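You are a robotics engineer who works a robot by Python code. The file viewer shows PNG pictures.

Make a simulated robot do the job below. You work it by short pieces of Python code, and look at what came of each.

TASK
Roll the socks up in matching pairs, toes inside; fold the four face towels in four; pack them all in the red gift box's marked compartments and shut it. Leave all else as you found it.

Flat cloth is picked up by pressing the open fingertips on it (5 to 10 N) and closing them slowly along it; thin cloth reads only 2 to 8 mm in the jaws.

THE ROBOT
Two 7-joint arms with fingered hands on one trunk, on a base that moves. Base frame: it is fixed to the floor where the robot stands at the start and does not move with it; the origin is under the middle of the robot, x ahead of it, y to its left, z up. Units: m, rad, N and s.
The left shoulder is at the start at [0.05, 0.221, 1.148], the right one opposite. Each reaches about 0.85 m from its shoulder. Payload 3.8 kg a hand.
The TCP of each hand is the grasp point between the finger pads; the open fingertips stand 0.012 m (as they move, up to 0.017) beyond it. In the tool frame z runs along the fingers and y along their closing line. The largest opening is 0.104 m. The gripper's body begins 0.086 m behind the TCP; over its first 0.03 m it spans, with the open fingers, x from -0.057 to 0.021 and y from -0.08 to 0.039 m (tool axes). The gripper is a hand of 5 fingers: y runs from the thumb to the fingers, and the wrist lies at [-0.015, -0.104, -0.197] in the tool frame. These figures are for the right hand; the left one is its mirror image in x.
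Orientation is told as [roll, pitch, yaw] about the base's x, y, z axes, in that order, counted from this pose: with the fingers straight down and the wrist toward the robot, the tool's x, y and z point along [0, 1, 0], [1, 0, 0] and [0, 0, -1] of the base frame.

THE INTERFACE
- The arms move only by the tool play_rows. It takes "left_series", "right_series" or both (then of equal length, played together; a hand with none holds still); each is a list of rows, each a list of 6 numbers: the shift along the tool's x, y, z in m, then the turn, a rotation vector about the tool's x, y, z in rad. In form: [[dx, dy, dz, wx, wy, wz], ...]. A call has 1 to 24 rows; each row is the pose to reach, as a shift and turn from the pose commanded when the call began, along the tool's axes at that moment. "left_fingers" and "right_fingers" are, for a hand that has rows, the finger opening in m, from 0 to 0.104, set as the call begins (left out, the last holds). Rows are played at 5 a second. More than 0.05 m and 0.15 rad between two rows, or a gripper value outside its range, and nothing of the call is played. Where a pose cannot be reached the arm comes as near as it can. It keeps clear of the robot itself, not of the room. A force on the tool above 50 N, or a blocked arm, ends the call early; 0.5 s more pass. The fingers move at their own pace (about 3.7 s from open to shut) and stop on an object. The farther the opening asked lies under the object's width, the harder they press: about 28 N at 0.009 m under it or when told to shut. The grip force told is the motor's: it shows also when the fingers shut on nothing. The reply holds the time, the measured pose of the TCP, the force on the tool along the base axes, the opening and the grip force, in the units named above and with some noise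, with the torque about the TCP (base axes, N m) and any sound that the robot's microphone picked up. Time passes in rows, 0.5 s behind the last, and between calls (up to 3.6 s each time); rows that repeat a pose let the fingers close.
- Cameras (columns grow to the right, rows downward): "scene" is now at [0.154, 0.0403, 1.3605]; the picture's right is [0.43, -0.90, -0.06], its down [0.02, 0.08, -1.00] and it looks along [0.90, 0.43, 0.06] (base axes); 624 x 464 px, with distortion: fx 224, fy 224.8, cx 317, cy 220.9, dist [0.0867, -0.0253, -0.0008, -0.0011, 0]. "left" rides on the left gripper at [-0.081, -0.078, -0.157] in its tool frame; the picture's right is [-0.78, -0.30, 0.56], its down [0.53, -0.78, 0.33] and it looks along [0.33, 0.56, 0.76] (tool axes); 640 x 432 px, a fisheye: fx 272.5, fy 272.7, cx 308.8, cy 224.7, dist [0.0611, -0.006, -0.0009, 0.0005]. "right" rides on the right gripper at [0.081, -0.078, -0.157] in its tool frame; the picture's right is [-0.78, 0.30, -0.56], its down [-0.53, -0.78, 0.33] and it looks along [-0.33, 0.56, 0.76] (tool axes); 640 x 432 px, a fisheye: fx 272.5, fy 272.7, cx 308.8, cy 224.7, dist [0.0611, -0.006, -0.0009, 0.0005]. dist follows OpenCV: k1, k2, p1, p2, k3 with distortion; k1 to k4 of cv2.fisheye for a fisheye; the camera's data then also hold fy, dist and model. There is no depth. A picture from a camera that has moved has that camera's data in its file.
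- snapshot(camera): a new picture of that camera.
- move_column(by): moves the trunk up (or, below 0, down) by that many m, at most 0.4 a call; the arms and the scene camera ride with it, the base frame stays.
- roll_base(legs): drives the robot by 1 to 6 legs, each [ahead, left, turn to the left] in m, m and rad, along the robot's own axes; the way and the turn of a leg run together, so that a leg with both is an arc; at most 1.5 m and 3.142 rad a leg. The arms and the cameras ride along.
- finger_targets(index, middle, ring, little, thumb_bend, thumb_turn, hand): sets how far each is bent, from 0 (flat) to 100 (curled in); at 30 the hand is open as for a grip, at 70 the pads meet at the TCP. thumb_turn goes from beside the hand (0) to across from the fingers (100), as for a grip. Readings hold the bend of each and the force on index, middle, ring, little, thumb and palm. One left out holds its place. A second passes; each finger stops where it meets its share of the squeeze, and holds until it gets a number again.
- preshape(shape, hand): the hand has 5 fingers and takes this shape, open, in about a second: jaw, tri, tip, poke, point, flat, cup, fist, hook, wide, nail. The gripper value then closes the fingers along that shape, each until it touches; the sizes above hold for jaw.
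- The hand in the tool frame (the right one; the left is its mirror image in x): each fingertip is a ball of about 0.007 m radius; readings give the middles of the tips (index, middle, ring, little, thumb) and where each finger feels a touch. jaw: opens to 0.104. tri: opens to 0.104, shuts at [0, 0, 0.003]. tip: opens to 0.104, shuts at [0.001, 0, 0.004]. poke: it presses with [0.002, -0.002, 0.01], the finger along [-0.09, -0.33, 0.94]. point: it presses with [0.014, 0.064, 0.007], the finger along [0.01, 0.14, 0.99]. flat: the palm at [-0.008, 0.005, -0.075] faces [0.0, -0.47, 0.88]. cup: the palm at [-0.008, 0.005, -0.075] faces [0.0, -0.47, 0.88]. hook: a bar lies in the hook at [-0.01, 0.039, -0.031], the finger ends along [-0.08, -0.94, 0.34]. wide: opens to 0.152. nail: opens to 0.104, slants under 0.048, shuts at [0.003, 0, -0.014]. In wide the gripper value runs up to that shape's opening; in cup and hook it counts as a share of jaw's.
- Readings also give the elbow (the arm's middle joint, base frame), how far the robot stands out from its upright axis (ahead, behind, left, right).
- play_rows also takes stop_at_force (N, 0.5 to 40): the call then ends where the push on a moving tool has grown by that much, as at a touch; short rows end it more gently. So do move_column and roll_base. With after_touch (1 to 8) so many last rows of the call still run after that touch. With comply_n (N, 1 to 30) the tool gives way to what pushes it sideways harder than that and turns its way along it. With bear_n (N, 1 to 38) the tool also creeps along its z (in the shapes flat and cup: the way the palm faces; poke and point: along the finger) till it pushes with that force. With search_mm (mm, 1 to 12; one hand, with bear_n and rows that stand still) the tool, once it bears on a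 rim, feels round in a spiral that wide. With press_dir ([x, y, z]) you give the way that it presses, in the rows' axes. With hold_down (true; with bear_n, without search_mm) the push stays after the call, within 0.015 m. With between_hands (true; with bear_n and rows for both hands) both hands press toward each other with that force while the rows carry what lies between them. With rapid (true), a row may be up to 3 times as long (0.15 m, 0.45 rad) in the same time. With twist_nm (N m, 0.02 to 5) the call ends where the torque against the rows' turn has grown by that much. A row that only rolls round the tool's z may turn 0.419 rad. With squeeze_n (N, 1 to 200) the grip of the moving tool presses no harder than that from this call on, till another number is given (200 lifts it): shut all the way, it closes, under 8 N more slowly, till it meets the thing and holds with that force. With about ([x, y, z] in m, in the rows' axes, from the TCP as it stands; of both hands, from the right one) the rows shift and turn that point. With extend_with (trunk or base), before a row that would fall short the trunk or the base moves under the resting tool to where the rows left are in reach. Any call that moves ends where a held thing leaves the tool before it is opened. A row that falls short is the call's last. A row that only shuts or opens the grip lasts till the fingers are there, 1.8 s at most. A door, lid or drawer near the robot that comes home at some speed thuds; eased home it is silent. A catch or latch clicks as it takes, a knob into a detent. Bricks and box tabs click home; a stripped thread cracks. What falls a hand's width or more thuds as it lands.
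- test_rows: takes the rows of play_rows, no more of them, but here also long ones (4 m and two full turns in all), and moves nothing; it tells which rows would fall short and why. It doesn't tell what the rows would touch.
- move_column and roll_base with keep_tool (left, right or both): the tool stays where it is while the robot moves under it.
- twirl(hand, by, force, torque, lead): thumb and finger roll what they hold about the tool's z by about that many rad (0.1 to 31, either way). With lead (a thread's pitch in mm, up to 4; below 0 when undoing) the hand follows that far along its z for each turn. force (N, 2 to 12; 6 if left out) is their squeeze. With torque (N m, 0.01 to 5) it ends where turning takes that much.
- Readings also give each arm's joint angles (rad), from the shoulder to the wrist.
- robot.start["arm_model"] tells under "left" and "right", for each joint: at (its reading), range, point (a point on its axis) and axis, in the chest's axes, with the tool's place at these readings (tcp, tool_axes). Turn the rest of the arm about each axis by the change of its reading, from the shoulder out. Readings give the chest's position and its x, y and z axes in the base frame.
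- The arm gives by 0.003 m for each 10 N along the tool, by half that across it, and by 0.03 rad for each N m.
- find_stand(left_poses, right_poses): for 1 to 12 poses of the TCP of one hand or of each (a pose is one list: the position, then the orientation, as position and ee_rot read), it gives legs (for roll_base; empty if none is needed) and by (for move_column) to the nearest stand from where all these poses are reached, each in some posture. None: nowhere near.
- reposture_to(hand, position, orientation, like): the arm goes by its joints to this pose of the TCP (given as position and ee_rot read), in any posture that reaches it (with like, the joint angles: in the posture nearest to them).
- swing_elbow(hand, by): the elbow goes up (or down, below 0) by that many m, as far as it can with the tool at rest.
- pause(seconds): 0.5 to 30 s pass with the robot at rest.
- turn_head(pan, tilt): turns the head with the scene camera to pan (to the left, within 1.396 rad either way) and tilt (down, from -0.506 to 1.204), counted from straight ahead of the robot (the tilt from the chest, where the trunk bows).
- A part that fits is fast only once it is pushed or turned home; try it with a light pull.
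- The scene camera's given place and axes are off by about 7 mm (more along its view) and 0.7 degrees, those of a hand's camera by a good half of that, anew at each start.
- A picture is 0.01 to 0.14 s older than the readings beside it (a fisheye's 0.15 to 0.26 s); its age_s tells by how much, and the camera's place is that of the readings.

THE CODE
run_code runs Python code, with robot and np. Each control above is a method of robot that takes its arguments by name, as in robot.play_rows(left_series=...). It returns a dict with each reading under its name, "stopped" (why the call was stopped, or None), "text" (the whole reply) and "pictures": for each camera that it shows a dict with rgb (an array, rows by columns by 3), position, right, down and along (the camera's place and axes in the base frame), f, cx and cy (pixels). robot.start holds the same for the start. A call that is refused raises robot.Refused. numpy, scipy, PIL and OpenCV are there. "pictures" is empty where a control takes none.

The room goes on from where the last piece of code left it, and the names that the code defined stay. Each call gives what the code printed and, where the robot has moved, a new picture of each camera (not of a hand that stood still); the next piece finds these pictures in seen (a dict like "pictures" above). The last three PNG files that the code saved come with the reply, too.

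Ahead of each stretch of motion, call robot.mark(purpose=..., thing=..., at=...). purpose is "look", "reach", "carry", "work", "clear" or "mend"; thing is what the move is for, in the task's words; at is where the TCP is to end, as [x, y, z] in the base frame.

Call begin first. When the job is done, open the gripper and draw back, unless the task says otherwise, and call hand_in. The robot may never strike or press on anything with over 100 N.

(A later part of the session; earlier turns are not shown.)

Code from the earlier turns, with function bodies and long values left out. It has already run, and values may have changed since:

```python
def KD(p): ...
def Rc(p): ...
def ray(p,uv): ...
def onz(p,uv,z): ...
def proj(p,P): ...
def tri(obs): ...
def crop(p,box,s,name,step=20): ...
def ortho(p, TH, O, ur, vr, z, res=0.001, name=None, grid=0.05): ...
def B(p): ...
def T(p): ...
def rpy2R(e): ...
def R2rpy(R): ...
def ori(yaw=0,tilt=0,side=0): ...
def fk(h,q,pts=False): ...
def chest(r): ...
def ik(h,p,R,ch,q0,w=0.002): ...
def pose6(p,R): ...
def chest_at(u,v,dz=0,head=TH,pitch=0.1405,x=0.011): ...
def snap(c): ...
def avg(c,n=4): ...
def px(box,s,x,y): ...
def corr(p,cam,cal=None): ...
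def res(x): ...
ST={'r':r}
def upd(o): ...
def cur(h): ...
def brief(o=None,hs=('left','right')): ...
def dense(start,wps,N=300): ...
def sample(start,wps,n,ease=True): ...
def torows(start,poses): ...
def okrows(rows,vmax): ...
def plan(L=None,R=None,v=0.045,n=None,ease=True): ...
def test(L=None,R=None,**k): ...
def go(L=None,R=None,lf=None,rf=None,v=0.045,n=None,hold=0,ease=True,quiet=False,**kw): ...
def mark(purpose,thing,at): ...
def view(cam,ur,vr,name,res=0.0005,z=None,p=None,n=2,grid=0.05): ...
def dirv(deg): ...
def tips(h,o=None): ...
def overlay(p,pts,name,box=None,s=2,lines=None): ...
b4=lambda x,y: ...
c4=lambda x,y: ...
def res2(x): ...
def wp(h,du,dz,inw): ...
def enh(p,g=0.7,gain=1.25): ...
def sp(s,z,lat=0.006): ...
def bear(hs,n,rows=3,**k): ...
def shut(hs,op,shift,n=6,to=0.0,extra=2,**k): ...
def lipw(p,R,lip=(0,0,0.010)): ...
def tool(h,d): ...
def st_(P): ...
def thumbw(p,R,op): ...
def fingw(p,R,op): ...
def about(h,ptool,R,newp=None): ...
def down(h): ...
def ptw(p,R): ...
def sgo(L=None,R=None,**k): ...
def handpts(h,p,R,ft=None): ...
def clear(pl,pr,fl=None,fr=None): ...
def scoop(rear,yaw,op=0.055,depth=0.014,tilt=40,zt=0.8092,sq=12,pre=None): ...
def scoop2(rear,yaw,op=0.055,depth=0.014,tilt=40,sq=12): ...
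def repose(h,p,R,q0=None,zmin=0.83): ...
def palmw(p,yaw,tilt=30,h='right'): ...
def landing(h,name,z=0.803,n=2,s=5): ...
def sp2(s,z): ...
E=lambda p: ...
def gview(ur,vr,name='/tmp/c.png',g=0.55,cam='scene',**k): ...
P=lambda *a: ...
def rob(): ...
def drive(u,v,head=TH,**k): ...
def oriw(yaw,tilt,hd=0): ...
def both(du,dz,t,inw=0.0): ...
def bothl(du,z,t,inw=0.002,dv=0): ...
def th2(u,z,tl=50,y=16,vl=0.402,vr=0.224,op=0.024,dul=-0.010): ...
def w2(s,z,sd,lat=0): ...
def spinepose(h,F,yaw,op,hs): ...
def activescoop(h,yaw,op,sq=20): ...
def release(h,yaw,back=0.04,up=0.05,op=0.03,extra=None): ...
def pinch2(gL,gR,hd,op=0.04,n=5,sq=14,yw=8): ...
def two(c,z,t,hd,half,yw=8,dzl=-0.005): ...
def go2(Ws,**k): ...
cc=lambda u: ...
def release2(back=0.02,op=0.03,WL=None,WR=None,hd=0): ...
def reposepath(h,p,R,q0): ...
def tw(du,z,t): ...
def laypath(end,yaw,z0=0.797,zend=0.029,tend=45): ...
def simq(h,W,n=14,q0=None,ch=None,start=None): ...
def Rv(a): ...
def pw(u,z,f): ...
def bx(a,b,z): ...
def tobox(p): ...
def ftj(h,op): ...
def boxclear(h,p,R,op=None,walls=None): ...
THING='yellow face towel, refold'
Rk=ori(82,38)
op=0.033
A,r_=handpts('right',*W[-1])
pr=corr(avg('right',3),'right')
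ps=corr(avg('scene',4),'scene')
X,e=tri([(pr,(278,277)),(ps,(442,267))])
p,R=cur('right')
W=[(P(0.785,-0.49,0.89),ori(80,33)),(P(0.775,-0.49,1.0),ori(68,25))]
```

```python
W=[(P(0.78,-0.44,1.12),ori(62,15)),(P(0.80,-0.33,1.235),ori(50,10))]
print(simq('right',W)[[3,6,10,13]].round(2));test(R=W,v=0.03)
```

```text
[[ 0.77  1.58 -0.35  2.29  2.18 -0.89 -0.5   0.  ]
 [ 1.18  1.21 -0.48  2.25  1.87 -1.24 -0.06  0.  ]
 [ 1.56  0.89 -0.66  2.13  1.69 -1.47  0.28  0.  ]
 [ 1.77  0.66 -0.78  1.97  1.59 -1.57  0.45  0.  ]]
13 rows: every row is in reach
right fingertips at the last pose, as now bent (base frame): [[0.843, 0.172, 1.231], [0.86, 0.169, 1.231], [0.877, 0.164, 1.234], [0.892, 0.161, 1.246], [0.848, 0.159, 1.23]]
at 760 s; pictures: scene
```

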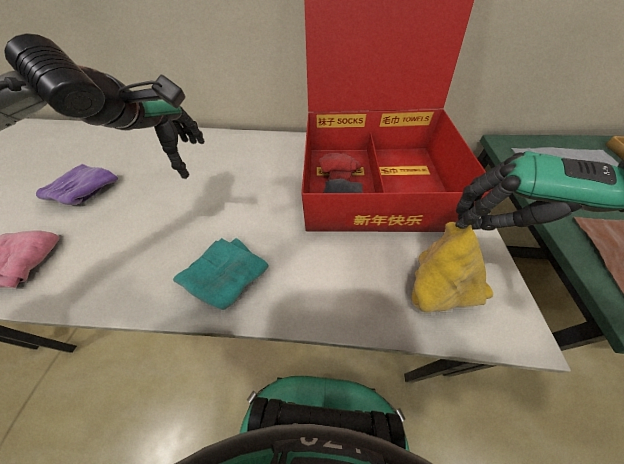

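```python
o=sgo(R=W,v=0.028)
```

```text
t 762.9 stopped: None
  right [ 0.8003 -0.3298  1.2345] yaw 50 z [ 0.11  0.13 -0.99] F [ 0.2 -0.4  0.3] open 0.0 grip 24.1 ff [0.1, 0.0, 0.0, 0.0, 0.1, 0.0] q [ 1.74  0.63 -0.74  1.97  1.56 -1.61  0.45]
   > right joints allow a turn about the tool's z of: [2.967, -2.094]
at 763 s; pictures: scene, right
```

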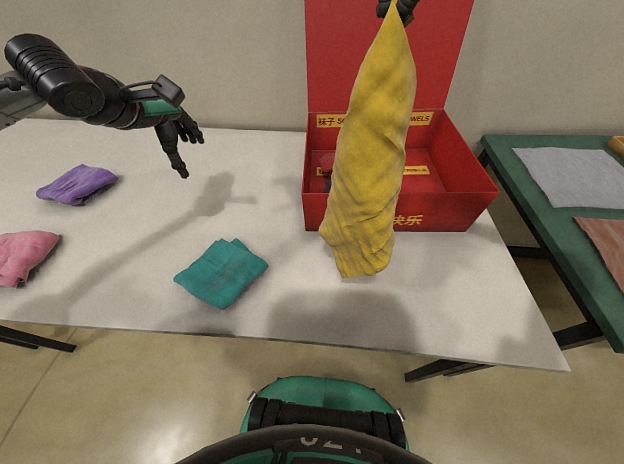

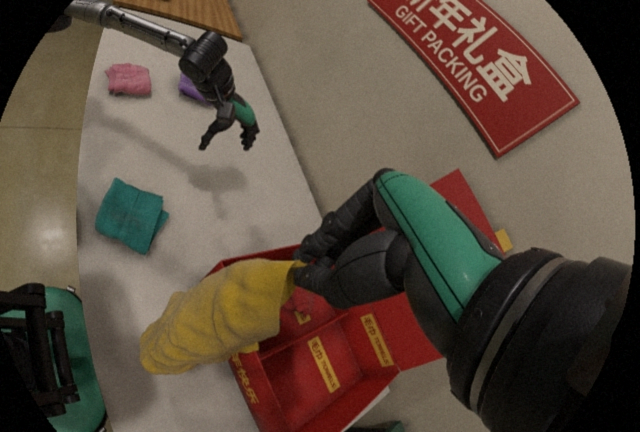

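```python
mark('carry',THING,P(1.0,0.02,1.20))
o=drive(0.398,0.13)
WR=[(P(1.0,0.03,1.205),ori(20,15))]
WL=[(P(0.98,0.30,0.96),ori(-10,12,-35))]
o=sgo(L=WL,R=WR,lf=0.034,v=0.028)
```

```text
robot [0.393 0.129 0.585]
t 769.9 stopped: None
  left [0.9797 0.2992 0.9605] yaw -10 z [ 0.07 -0.59 -0.8 ] F [-0.1  0.1 -0.1] open 0.0348 grip 0.1 ff [0.0, 0.1, 0.0, 0.0, 0.0, 0.0] q [ 1.    1.06 -0.86  1.75  1.51 -0.68  0.42]
  right [1.     0.0292 1.2054] yaw 20 z [ 0.24  0.09 -0.97] F [ 0.4 -0.1  0.2] open 0.0 grip 23.3 ff [0.1, 0.0, 0.0, 0.0, 0.0, 0.0] q [ 1.71  0.61 -0.91  1.59  1.09 -1.45  0.5 ]
   > left joints allow a turn about the tool's z of: [1.92, -2.967]
   > right joints allow a turn about the tool's z of: [2.094, -1.571]
at 770 s; pictures: scene, right, left
```

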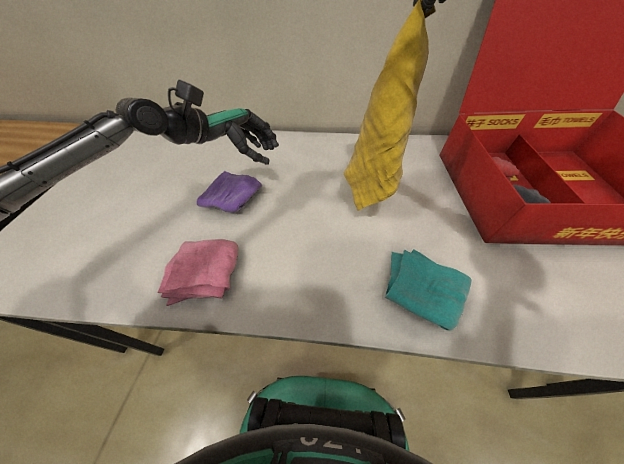

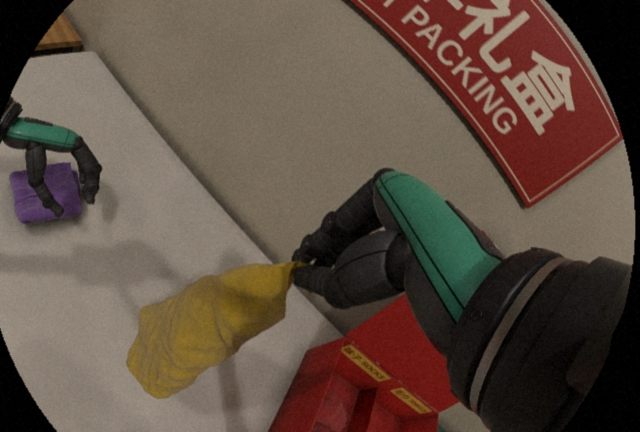

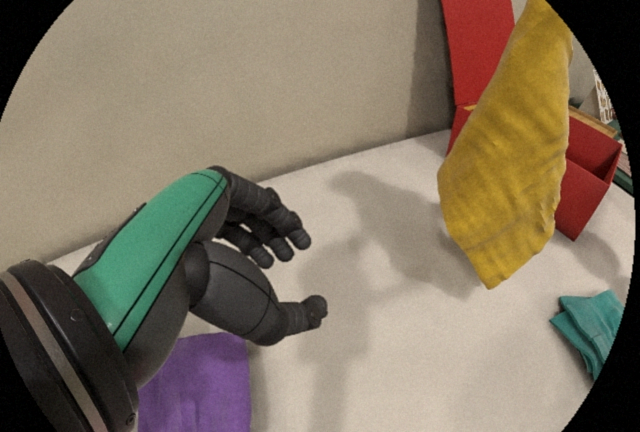

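```python
pl=corr(avg('left',5),'left');pr=corr(avg('right',5),'right');ps=corr(avg('scene',6),'scene')
crop(enh(pl,0.8,1.05),(350,0,560,260),4,'/tmp/a.png',step=10)
crop(enh(pr,0.6,1.25),(130,220,345,425),5,'/tmp/b.png',step=10)
crop(enh(ps,0.8,1.05),(340,0,490,220),5,'/tmp/c.png',step=10)
```

```text
at 777 s; pictures: a.png, b.png, c.png
```

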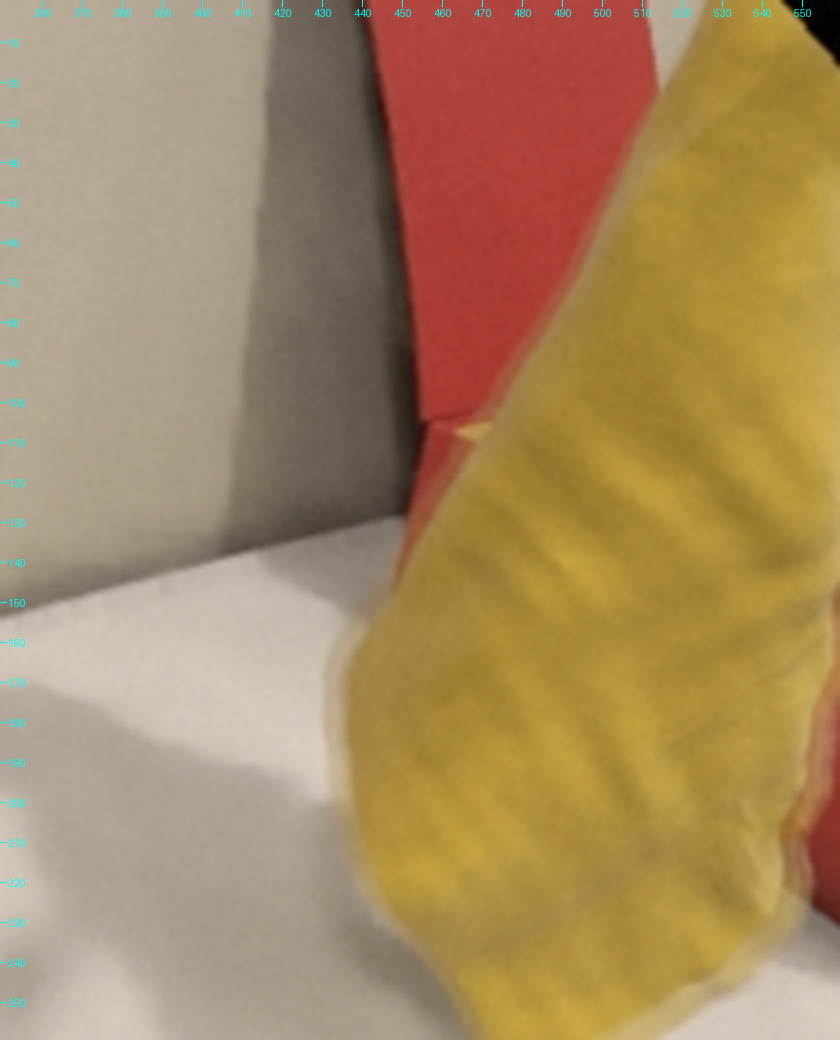

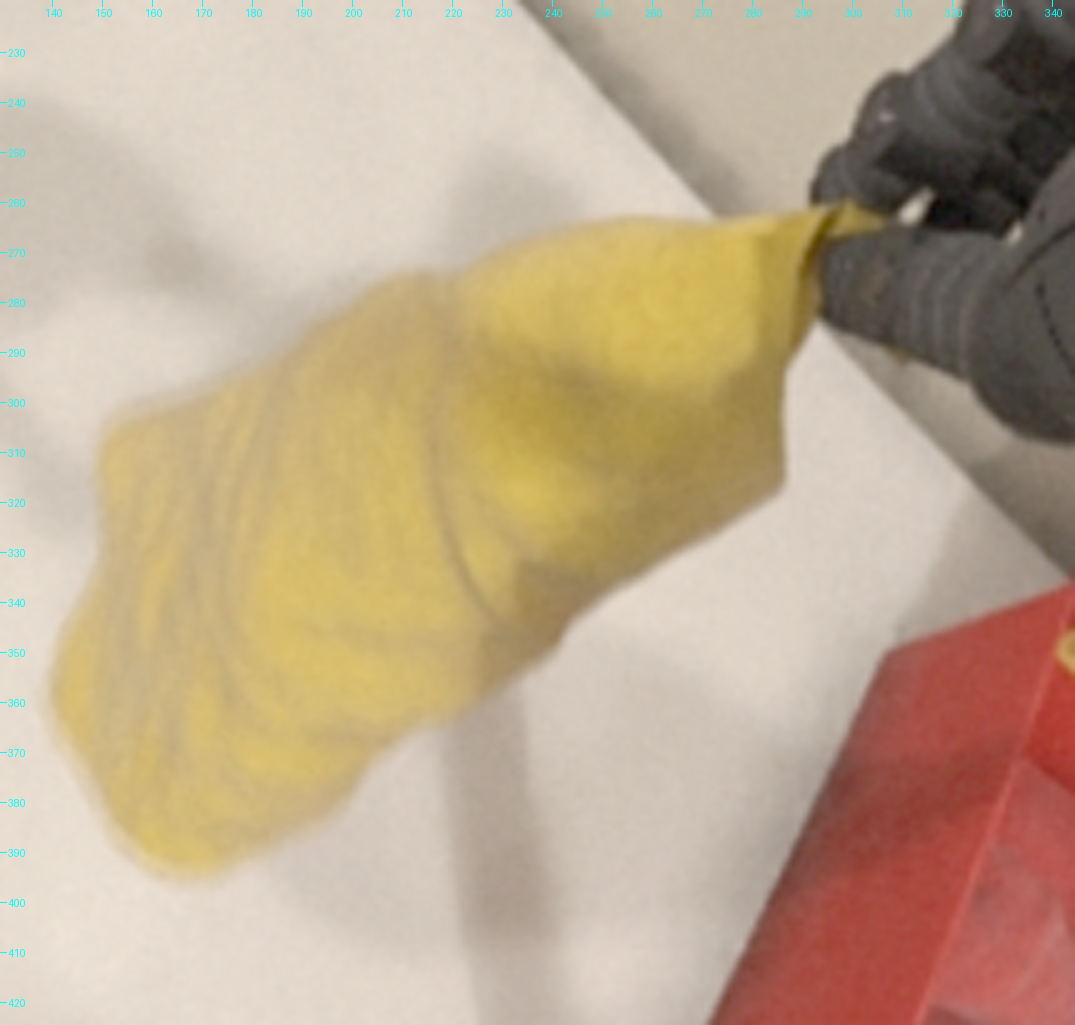

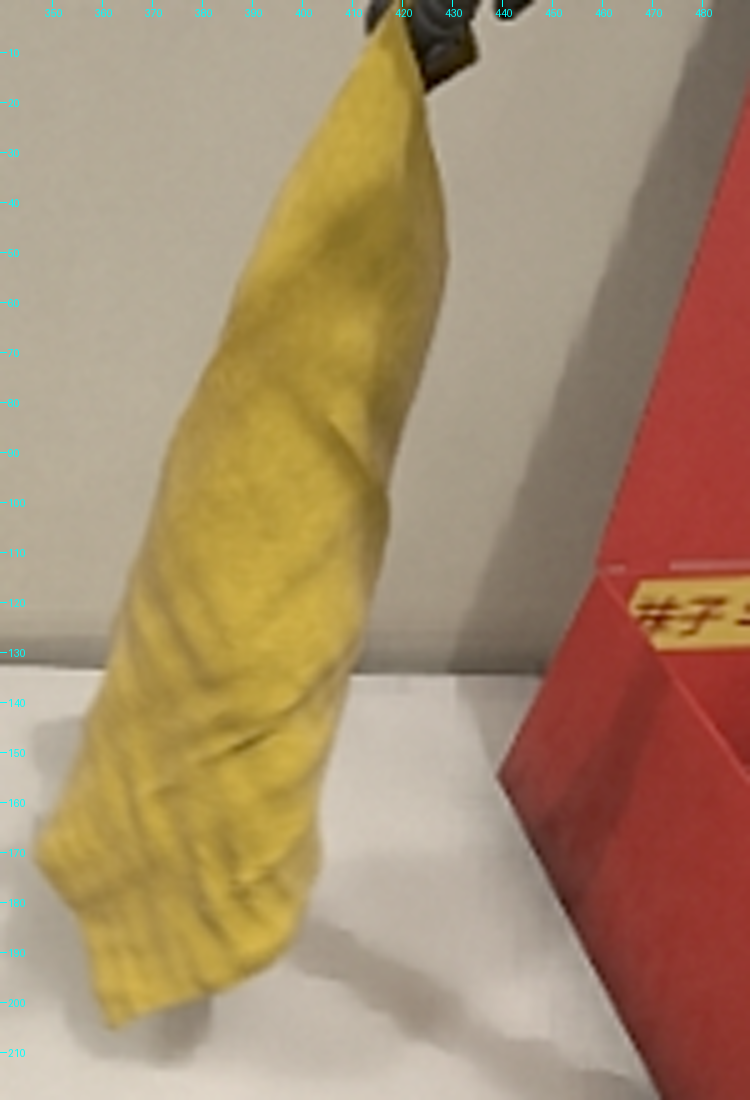

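```python
WR=[(P(1.01,0.05,1.21),ori(-28,45))]
print(simq('right',WR)[[6,13]].round(2),clear(cur('left'),WR[-1]))
mark('work',THING,WR[-1][0])
o=sgo(R=WR,v=0.025)
```

```text
[[ 1.73  0.56 -1.08  1.79  0.59 -1.59  0.98  0.  ]
 [ 1.78  0.35 -1.29  1.7   0.16 -1.89  1.31  0.  ]] (np.float64(0.152), np.int64(15), np.int64(15))
t 779.3 stopped: None
  right [1.0097 0.0502 1.2094] yaw -28 z [ 0.62 -0.34 -0.71] F [0.7 0.2 0.1] open 0.0 grip 24.3 ff [0.0, 0.0, 0.1, 0.1, 0.0, 0.0] q [ 1.78  0.35 -1.29  1.7   0.17 -1.9   1.31]
   > right joints allow a turn about the tool's z of: [0.175, -3.316]
at 780 s; pictures: scene, right
```

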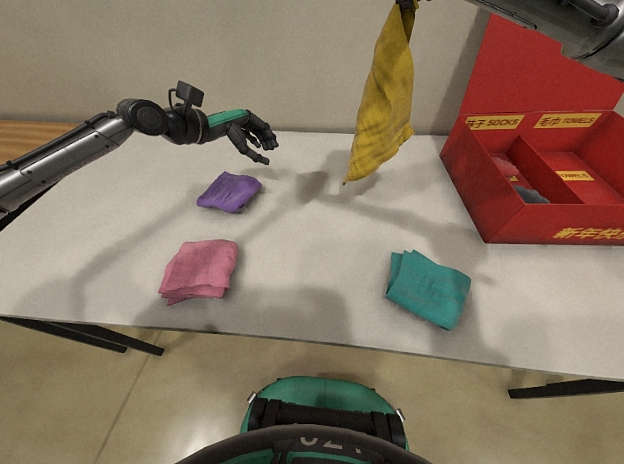

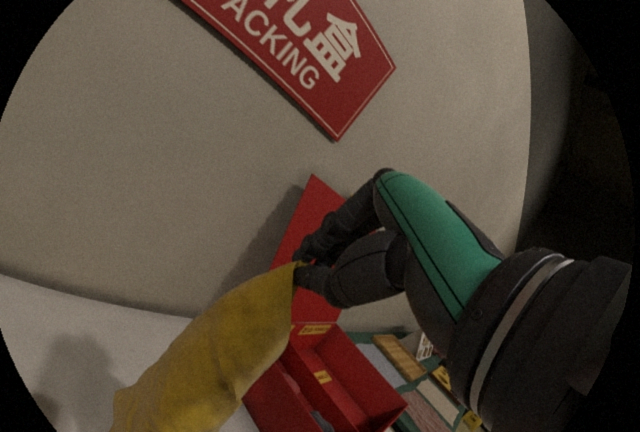

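```python
pl=corr(avg('left',5),'left');pr=corr(avg('right',5),'right');ps=corr(avg('scene',6),'scene')
crop(enh(pl,0.8,1.05),(380,0,620,300),3,'/tmp/a.png',step=10)
crop(enh(pr,0.6,1.25),(130,220,345,432),5,'/tmp/b.png',step=10)
crop(enh(ps,0.8,1.05),(320,0,470,220),5,'/tmp/c.png',step=10)
```

```text
at 781 s; pictures: a.png, b.png, c.png
```

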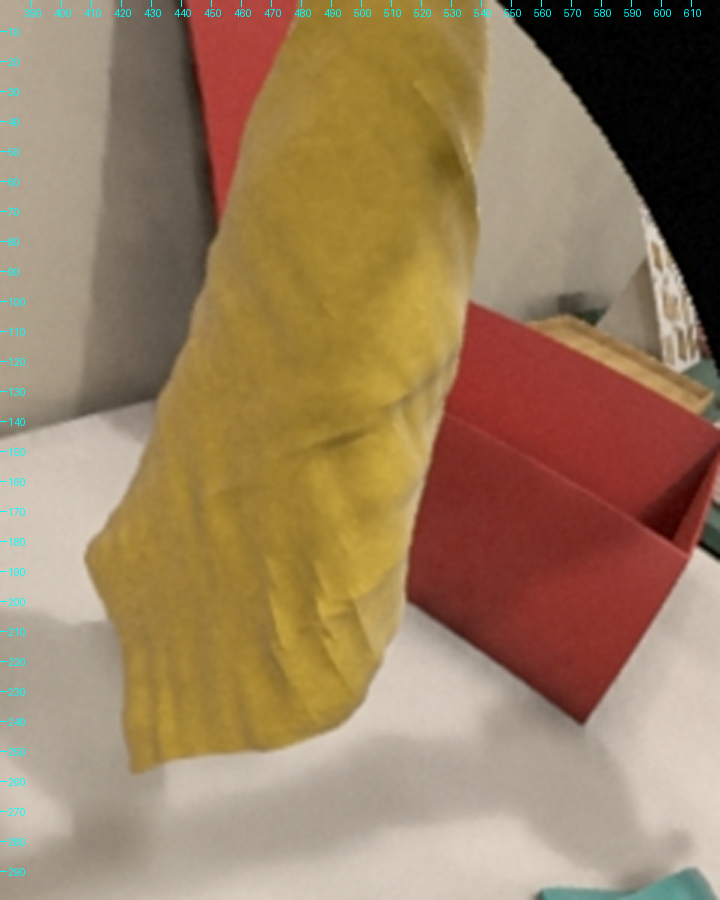

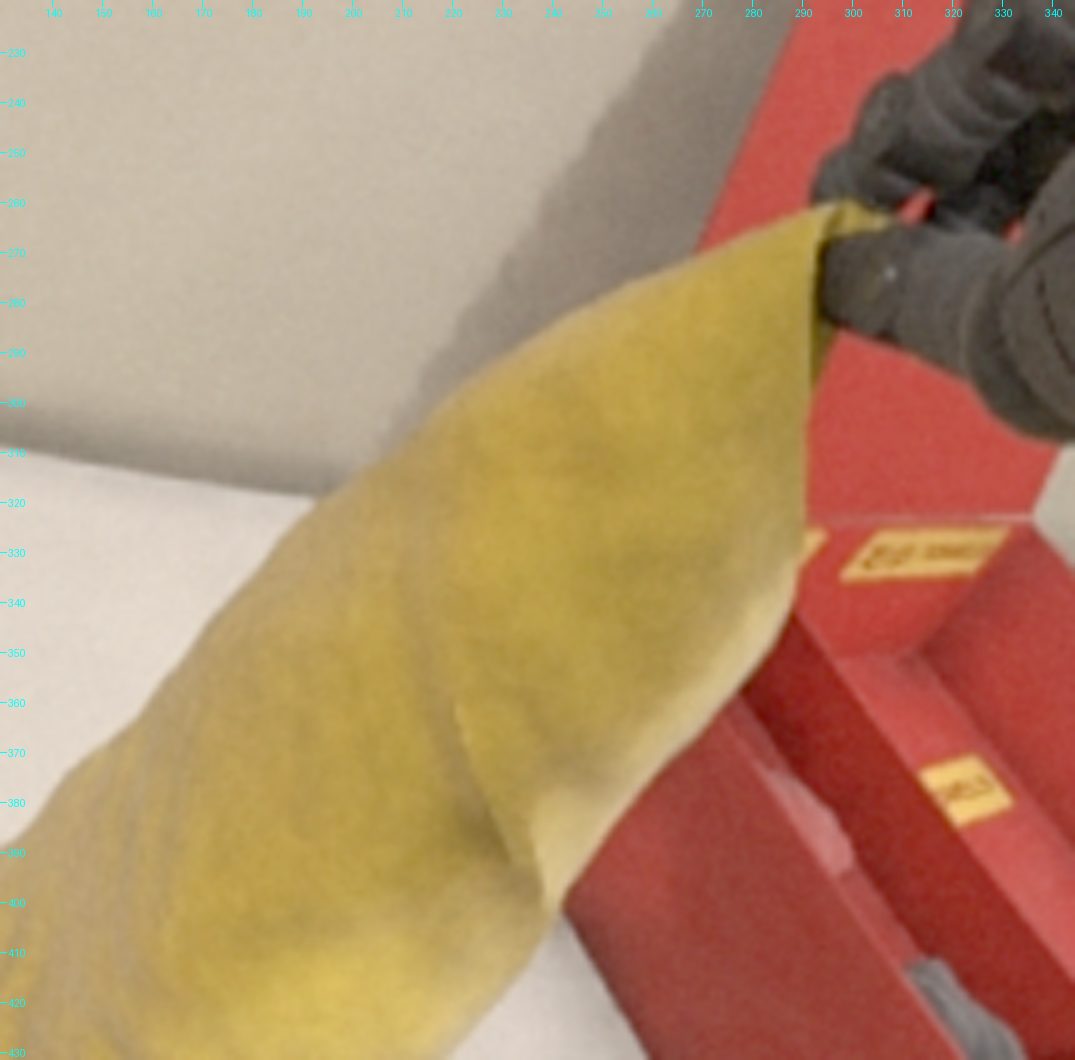

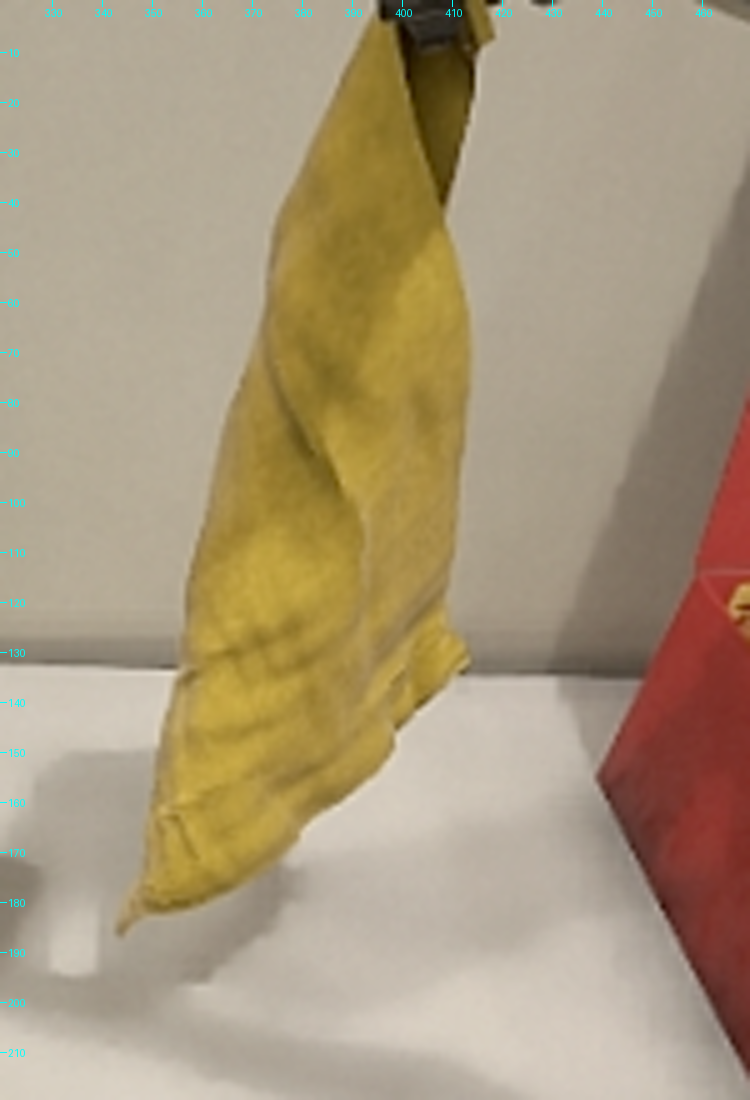

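```python
WR=[(P(0.98,0.07,1.215),ori(20,18)),(P(0.93,0.10,1.225),ori(85,10)),(P(0.89,0.11,1.23),ori(148,10))]
print(simq('right',WR,20)[[5,10,15,19]].round(2),[clear(cur('left'),w)[0] for w in WR])
test(R=WR,v=0.03)
```

```text
[[ 1.7   0.55 -0.9   1.68  1.01 -1.47  0.61  0.  ]
 [ 1.68  0.44 -0.74  1.38  1.56 -1.53 -0.24  0.  ]
 [ 1.83  0.15 -0.7   0.79  1.85 -1.96 -0.98  0.  ]
 [ 2.22  0.18 -1.76  0.74  2.81 -1.96 -1.66  0.04]] [np.float64(0.269), np.float64(0.231), np.float64(0.2)]
25 rows: right hand would fall short: row 21, 22, 23, 24 (row 21: joint 6 at its end (1 is at the shoulder); short by 0.004 m and 0.105 rad; no clear posture reaches the last pose from here; it does with the base 0.1 m ahead and 0.0 to the left; it does with the tool turned by [0.524, 0.017, -0.087] rad about the base axes; with extend_with the robot looks for a place from which the rows are in reach)
right fingertips at the last pose, as now bent (base frame): [[0.678, 0.576, 1.226], [0.679, 0.593, 1.226], [0.681, 0.611, 1.23], [0.681, 0.626, 1.242], [0.689, 0.583, 1.225]]
at 781 s; pictures: scene
```

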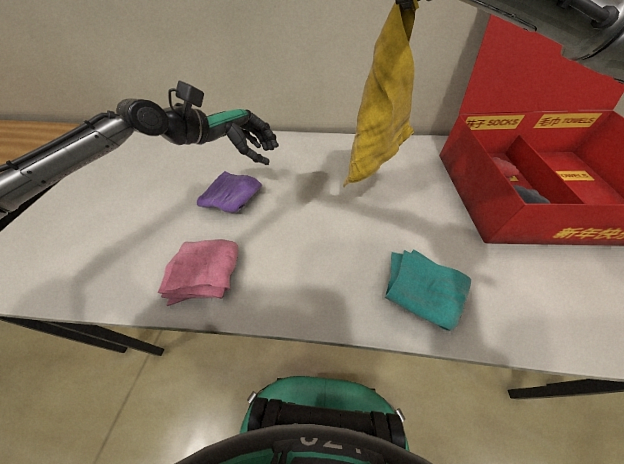

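```python
for yaw,tilt,side,p in [(148,-15,0,P(0.89,0.11,1.215)),(148,-25,0,P(0.92,0.11,1.215)),(148,-25,-15,P(0.92,0.11,1.215)),(148,-25,15,P(0.92,0.11,1.215)),(140,-20,0,P(0.90,0.08,1.215)),(160,-30,0,P(0.92,0.10,1.215))]:
    WR=[(P(0.98,0.07,1.215),ori(20,15)),(P(0.94,0.09,1.215),ori(85,0,side/2)),(p,ori(yaw,tilt,side))]
    print(yaw,tilt,side,simq('right',WR,16)[[15]].round(2))
```

```text
148 -15 0 [[ 2.39  0.03 -2.02  0.72  2.71 -1.96 -1.82  0.  ]]
148 -25 0 [[ 2.35 -0.04 -1.92  0.62  2.45 -1.96 -1.85  0.  ]]
148 -25 -15 [[ 2.03  0.2  -1.13  1.01  1.86 -1.96 -1.71  0.  ]]
148 -25 15 [[ 2.46 -0.18 -2.39  0.6   2.81 -1.96 -1.85  0.03]]
140 -20 0 [[ 2.29  0.17 -1.69  0.84  2.34 -1.96 -1.6   0.  ]]
160 -30 0 [[ 2.32  0.07 -1.72  0.82  2.22 -1.96 -1.96  0.  ]]
at 781 s; pictures: none, as the robot has not moved
```

```python
u0,v0,h0=rob()
for dz in (0.12,0.2):
  ch=chest_at(u0,v0,dz,head=h0)
  for yaw,tilt,side,p in [(150,-10,0,P(0.90,0.12,1.20)),(160,-15,0,P(0.90,0.12,1.20)),(150,0,0,P(0.87,0.13,1.20))]:
    WR=[(P(0.98,0.07,1.21),ori(20,15)),(P(0.94,0.09,1.205),ori(85,0,side/2)),(p,ori(yaw,tilt,side))]
    print(dz,yaw,tilt,side,simq('right',WR,16,ch=ch)[[15]].round(2))
```

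```text
0.12 150 -10 0 [[ 1.83  0.15 -1.28  0.97  1.99 -1.96 -1.62  0.  ]]
0.12 160 -15 0 [[ 1.89  0.15 -1.37  1.02  2.   -1.96 -1.77  0.  ]]
0.12 150 0 0 [[ 1.78  0.18 -1.25  1.01  2.14 -1.96 -1.55  0.  ]]
0.2 150 -10 0 [[ 1.65  0.2  -1.25  1.09  1.85 -1.88 -1.63  0.  ]]
0.2 160 -15 0 [[ 1.67  0.19 -1.28  1.14  1.8  -1.9  -1.76  0.  ]]
0.2 150 0 0 [[ 1.58  0.21 -1.19  1.11  1.96 -1.9  -1.58  0.  ]]
at 781 s; pictures: none, as the robot has not moved
```

```python
WR=[(P(0.98,0.06,1.21),ori(20,15)),(P(0.93,0.08,1.21),ori(80,-5)),(P(0.90,0.10,1.205),ori(125,-22))]
print(simq('right',WR,16)[[15]].round(2));test(R=WR,v=0.03)
for pt in (-110,-125,-140):
    print(pt,simq('left',[(P(0.94,0.18,0.95),ori(pt+90,0,-58))])[-1].round(2))
```

```text
[[ 2.13  0.15 -1.37  0.9   2.03 -1.96 -1.24  0.  ]]
24 rows: every row is in reach
right fingertips at the last pose, as now bent (base frame): [[0.692, 0.574, 1.2], [0.699, 0.589, 1.2], [0.706, 0.606, 1.205], [0.706, 0.622, 1.216], [0.703, 0.577, 1.205]]
-110 [ 0.97  0.8  -0.88  1.61  1.86 -0.8   0.33  0.  ]
-125 [ 1.06  0.64 -0.86  1.33  2.02 -1.11  0.03  0.  ]
-140 [ 1.2   0.45 -0.89  0.97  2.07 -1.43 -0.21  0.  ]
at 781 s; pictures: scene
```

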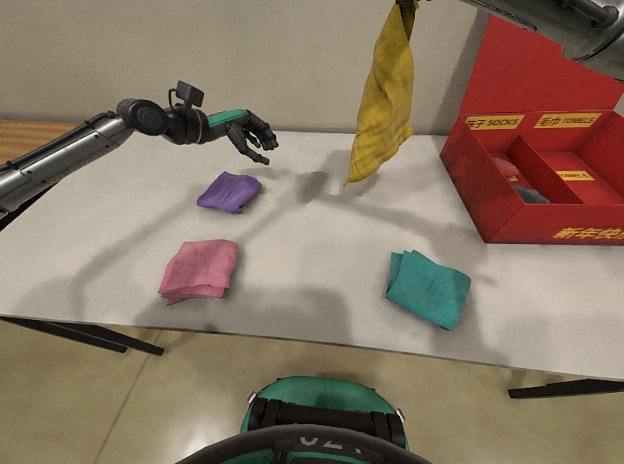

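```python
mark('work',THING,WR[-1][0])
o=sgo(R=WR,L=[(P(1.0,0.31,0.985),ori(-25,0,-55))],v=0.03)
```

```text
t 786.6 stopped: None
  left [1.     0.3097 0.9848] yaw -25 z [-0.34 -0.74 -0.57] F [-0.2  0.2 -0.1] open 0.035 grip 0.1 ff [0.1, 0.1, 0.0, 0.1, 0.0, 0.0] q [ 1.18  0.74 -0.79  1.1   2.04 -1.24 -0.03]
  right [0.9007 0.0993 1.2049] yaw 125 z [ 0.22 -0.3  -0.93] F [ 0.5 -0.2  0.2] open 0.0 grip 23.6 ff [0.0, 0.0, 0.0, 0.0, 0.0, 0.0] q [ 2.11  0.15 -1.32  0.9   2.   -1.98 -1.23]
   > left joints allow a turn about the tool's z of: [0.698, -1.92]
   > right joints allow a turn about the tool's z of: [3.665, -0.175]
at 787 s; pictures: scene, right, left
```

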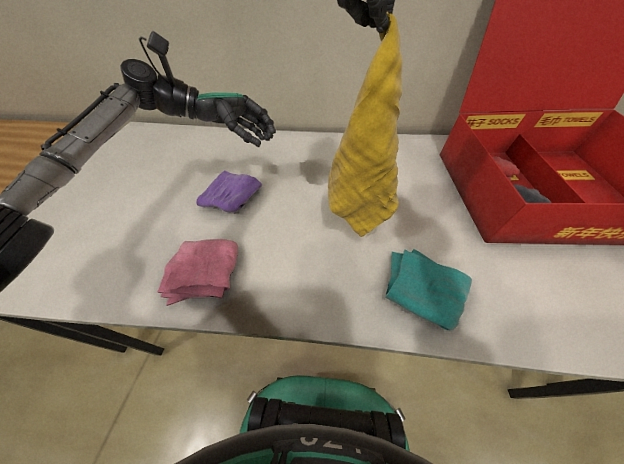

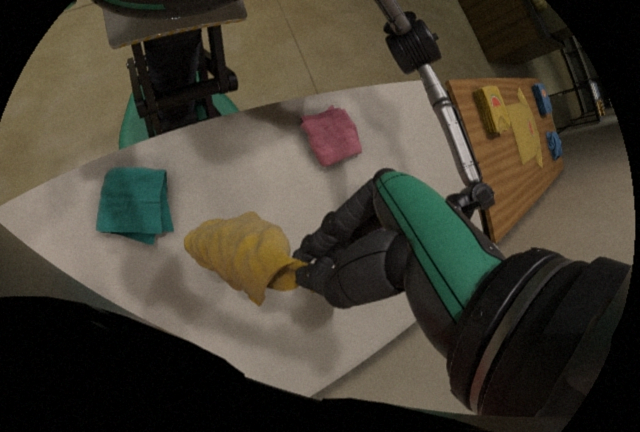

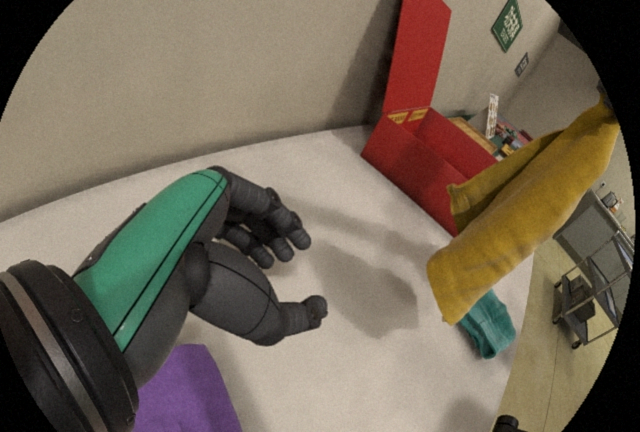

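```python
pl=corr(avg('left',5),'left');pr=corr(avg('right',5),'right');ps=corr(avg('scene',6),'scene')
crop(enh(pl,0.8,1.05),(380,40,640,380),3,'/tmp/a.png',step=10)
crop(enh(pr,0.6,1.25),(130,170,345,432),4,'/tmp/b.png',step=10)
crop(enh(ps,0.8,1.05),(300,0,450,250),4,'/tmp/c.png',step=10)
```

```text
at 790 s; pictures: a.png, b.png, c.png
```

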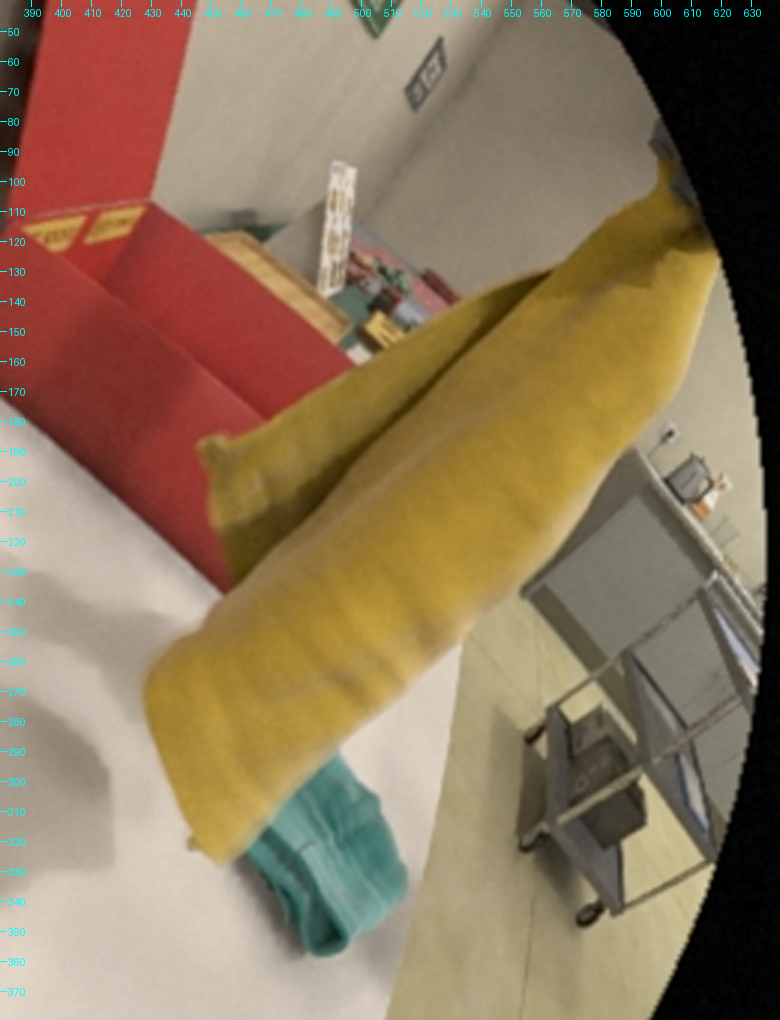

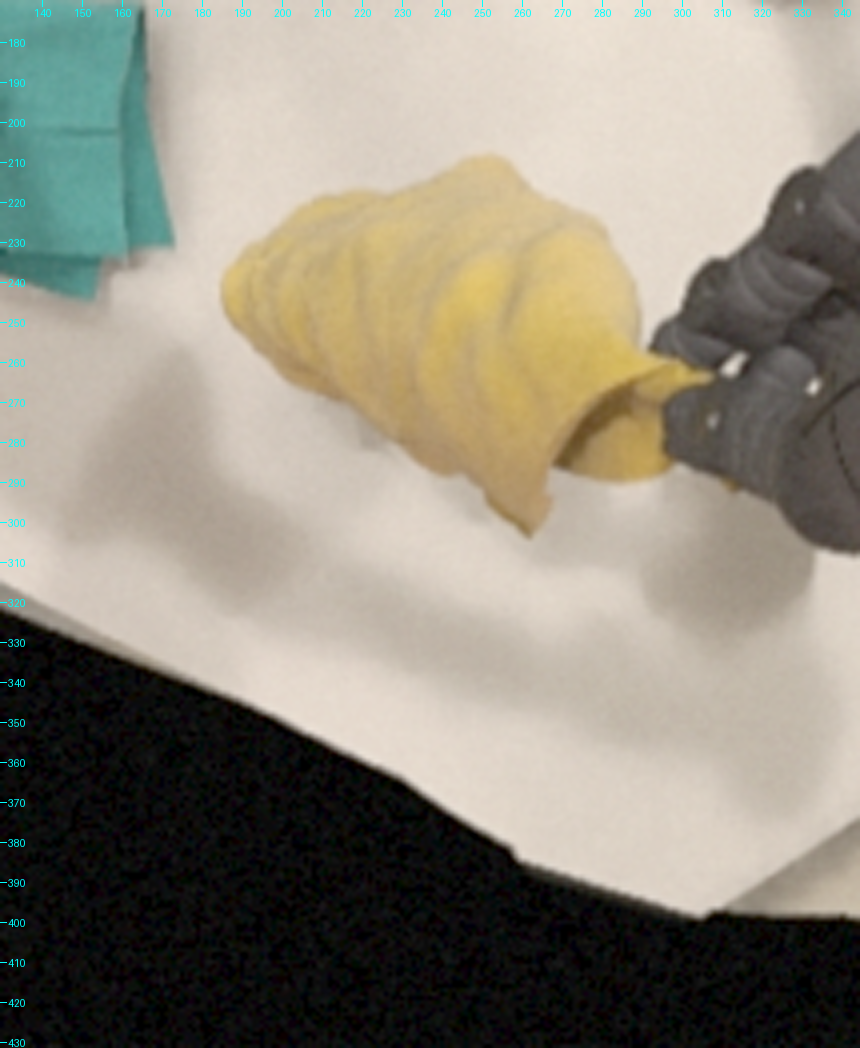

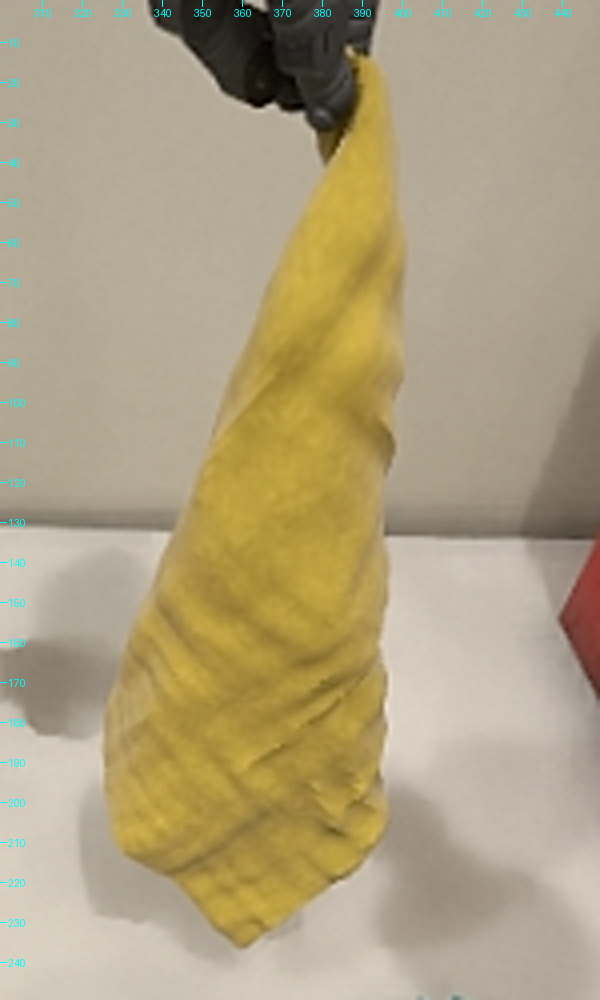

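```python
pl=corr(avg('left',4),'left');pr=corr(avg('right',4),'right')
crop(enh(pl,0.8,1.15),(425,140,535,280),7,'/tmp/a.png',step=10)
crop(enh(pr,0.7,1.2),(215,245,310,315),10,'/tmp/b.png',step=10)
X,e=tri([(pl,(447,187)),(pr,(262,303))]);print(T(X),e)
for uv in [(250,291),(240,287),(228,280),(215,269),(200,264)]:
    for uvl in [(451,215),(456,233)]:
        X,e=tri([(pl,uvl),(pr,uv)]);print(uv,uvl,T(X).round(3),e)
for uvl in [(480,169),(520,146),(545,133)]:
    for uv in [(267,293),(267,284),(274,272)]:
        X,e=tri([(pl,uvl),(pr,uv)]);print(uv,uvl,T(X).round(3),e)
```

```text
[0.9826 0.0837 1.0023] [0.0016, 0.0016]
(250, 291) (451, 215) [0.96  0.078 0.977] [0.0034, 0.0034]
(250, 291) (456, 233) [0.951 0.081 0.969] [0.0151, 0.0151]
(240, 287) (451, 215) [0.955 0.067 0.97 ] [0.0019, 0.0019]
(240, 287) (456, 233) [0.945 0.07  0.961] [0.0101, 0.0101]
(228, 280) (451, 215) [0.947 0.054 0.962] [0.01, 0.01]
(228, 280) (456, 233) [0.937 0.056 0.951] [0.0024, 0.0024]
(215, 269) (451, 215) [0.936 0.043 0.954] [0.0214, 0.0214]
(215, 269) (456, 233) [0.925 0.043 0.942] [0.0087, 0.0087]
(200, 264) (451, 215) [0.928 0.024 0.945] [0.0291, 0.0291]
(200, 264) (456, 233) [0.916 0.024 0.93 ] [0.0159, 0.0159]
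(267, 293) (480, 169) [0.962 0.089 1.047] [0.006, 0.006]
(267, 284) (480, 169) [0.957 0.094 1.047] [0.0114, 0.0114]
(274, 272) (480, 169) [0.951 0.108 1.05 ] [0.0167, 0.0167]
(267, 293) (520, 146) [0.946 0.081 1.096] [0.0053, 0.0053]
(267, 284) (520, 146) [0.941 0.085 1.095] [0.01, 0.01]
(274, 272) (520, 146) [0.937 0.098 1.096] [0.0146, 0.0146]
(267, 293) (545, 133) [0.935 0.076 1.125] [0.0042, 0.0042]
(267, 284) (545, 133) [0.931 0.08  1.124] [0.0084, 0.0084]
(274, 272) (545, 133) [0.928 0.092 1.124] [0.0126, 0.0126]
at 790 s; pictures: a.png, b.png
```

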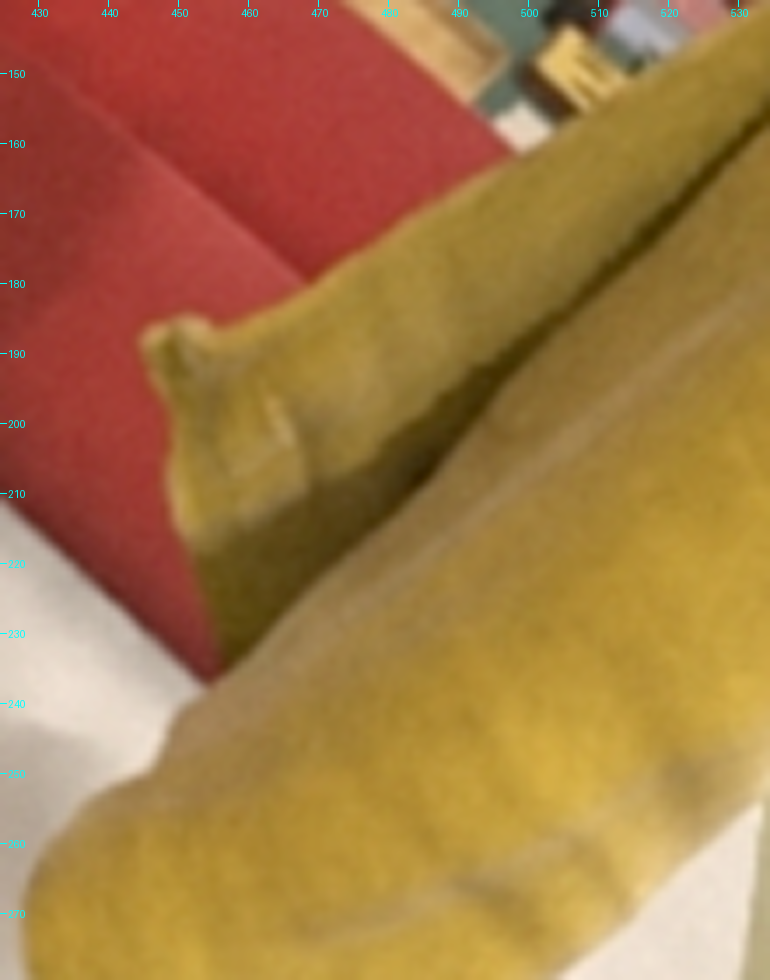

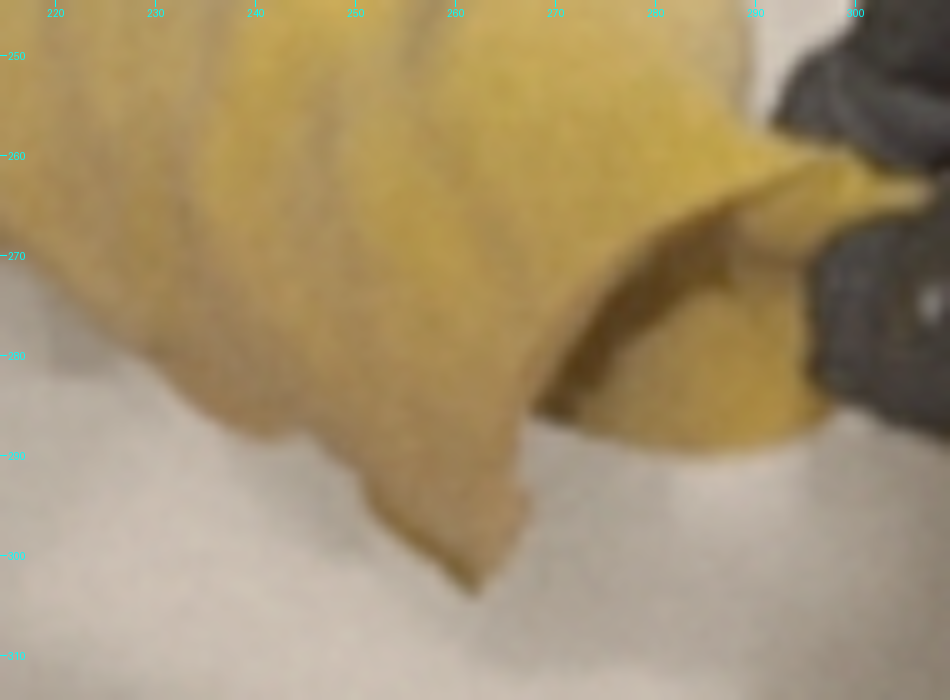

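```python
print(brief(ST['r']) if callable(brief) else None)
```

```text
t 786.6 stopped: None
  left [1.     0.3097 0.9848] yaw -25 z [-0.34 -0.74 -0.57] F [-0.2  0.2 -0.1] open 0.035 grip 0.1 ff [0.1, 0.1, 0.0, 0.1, 0.0, 0.0] q [ 1.18  0.74 -0.79  1.1   2.04 -1.24 -0.03]
  right [0.9007 0.0993 1.2049] yaw 125 z [ 0.22 -0.3  -0.93] F [ 0.5 -0.2  0.2] open 0.0 grip 23.6 ff [0.0, 0.0, 0.0, 0.0, 0.0, 0.0] q [ 2.11  0.15 -1.32  0.9   2.   -1.98 -1.23]
   > left joints allow a turn about the tool's z of: [0.698, -1.92]
   > right joints allow a turn about the tool's z of: [3.665, -0.175]
None
at 790 s; pictures: none, as the robot has not moved
```

```python
ps=corr(avg('scene',4),'scene');pl=corr(avg('left',4),'left');pr=corr(avg('right',4),'right')
C=np.array([[0.983,0.084,1.002],[0.955,0.067,0.97],[0.962,0.085,1.05]])
overlay(enh(ps),C,'/tmp/a.png',(200,60,480,300),4)
overlay(enh(pl),C,'/tmp/b.png',None,2)
overlay(enh(pr),C,'/tmp/c.png',None,2)
```

```text
at 790 s; pictures: a.png, b.png, c.png
```

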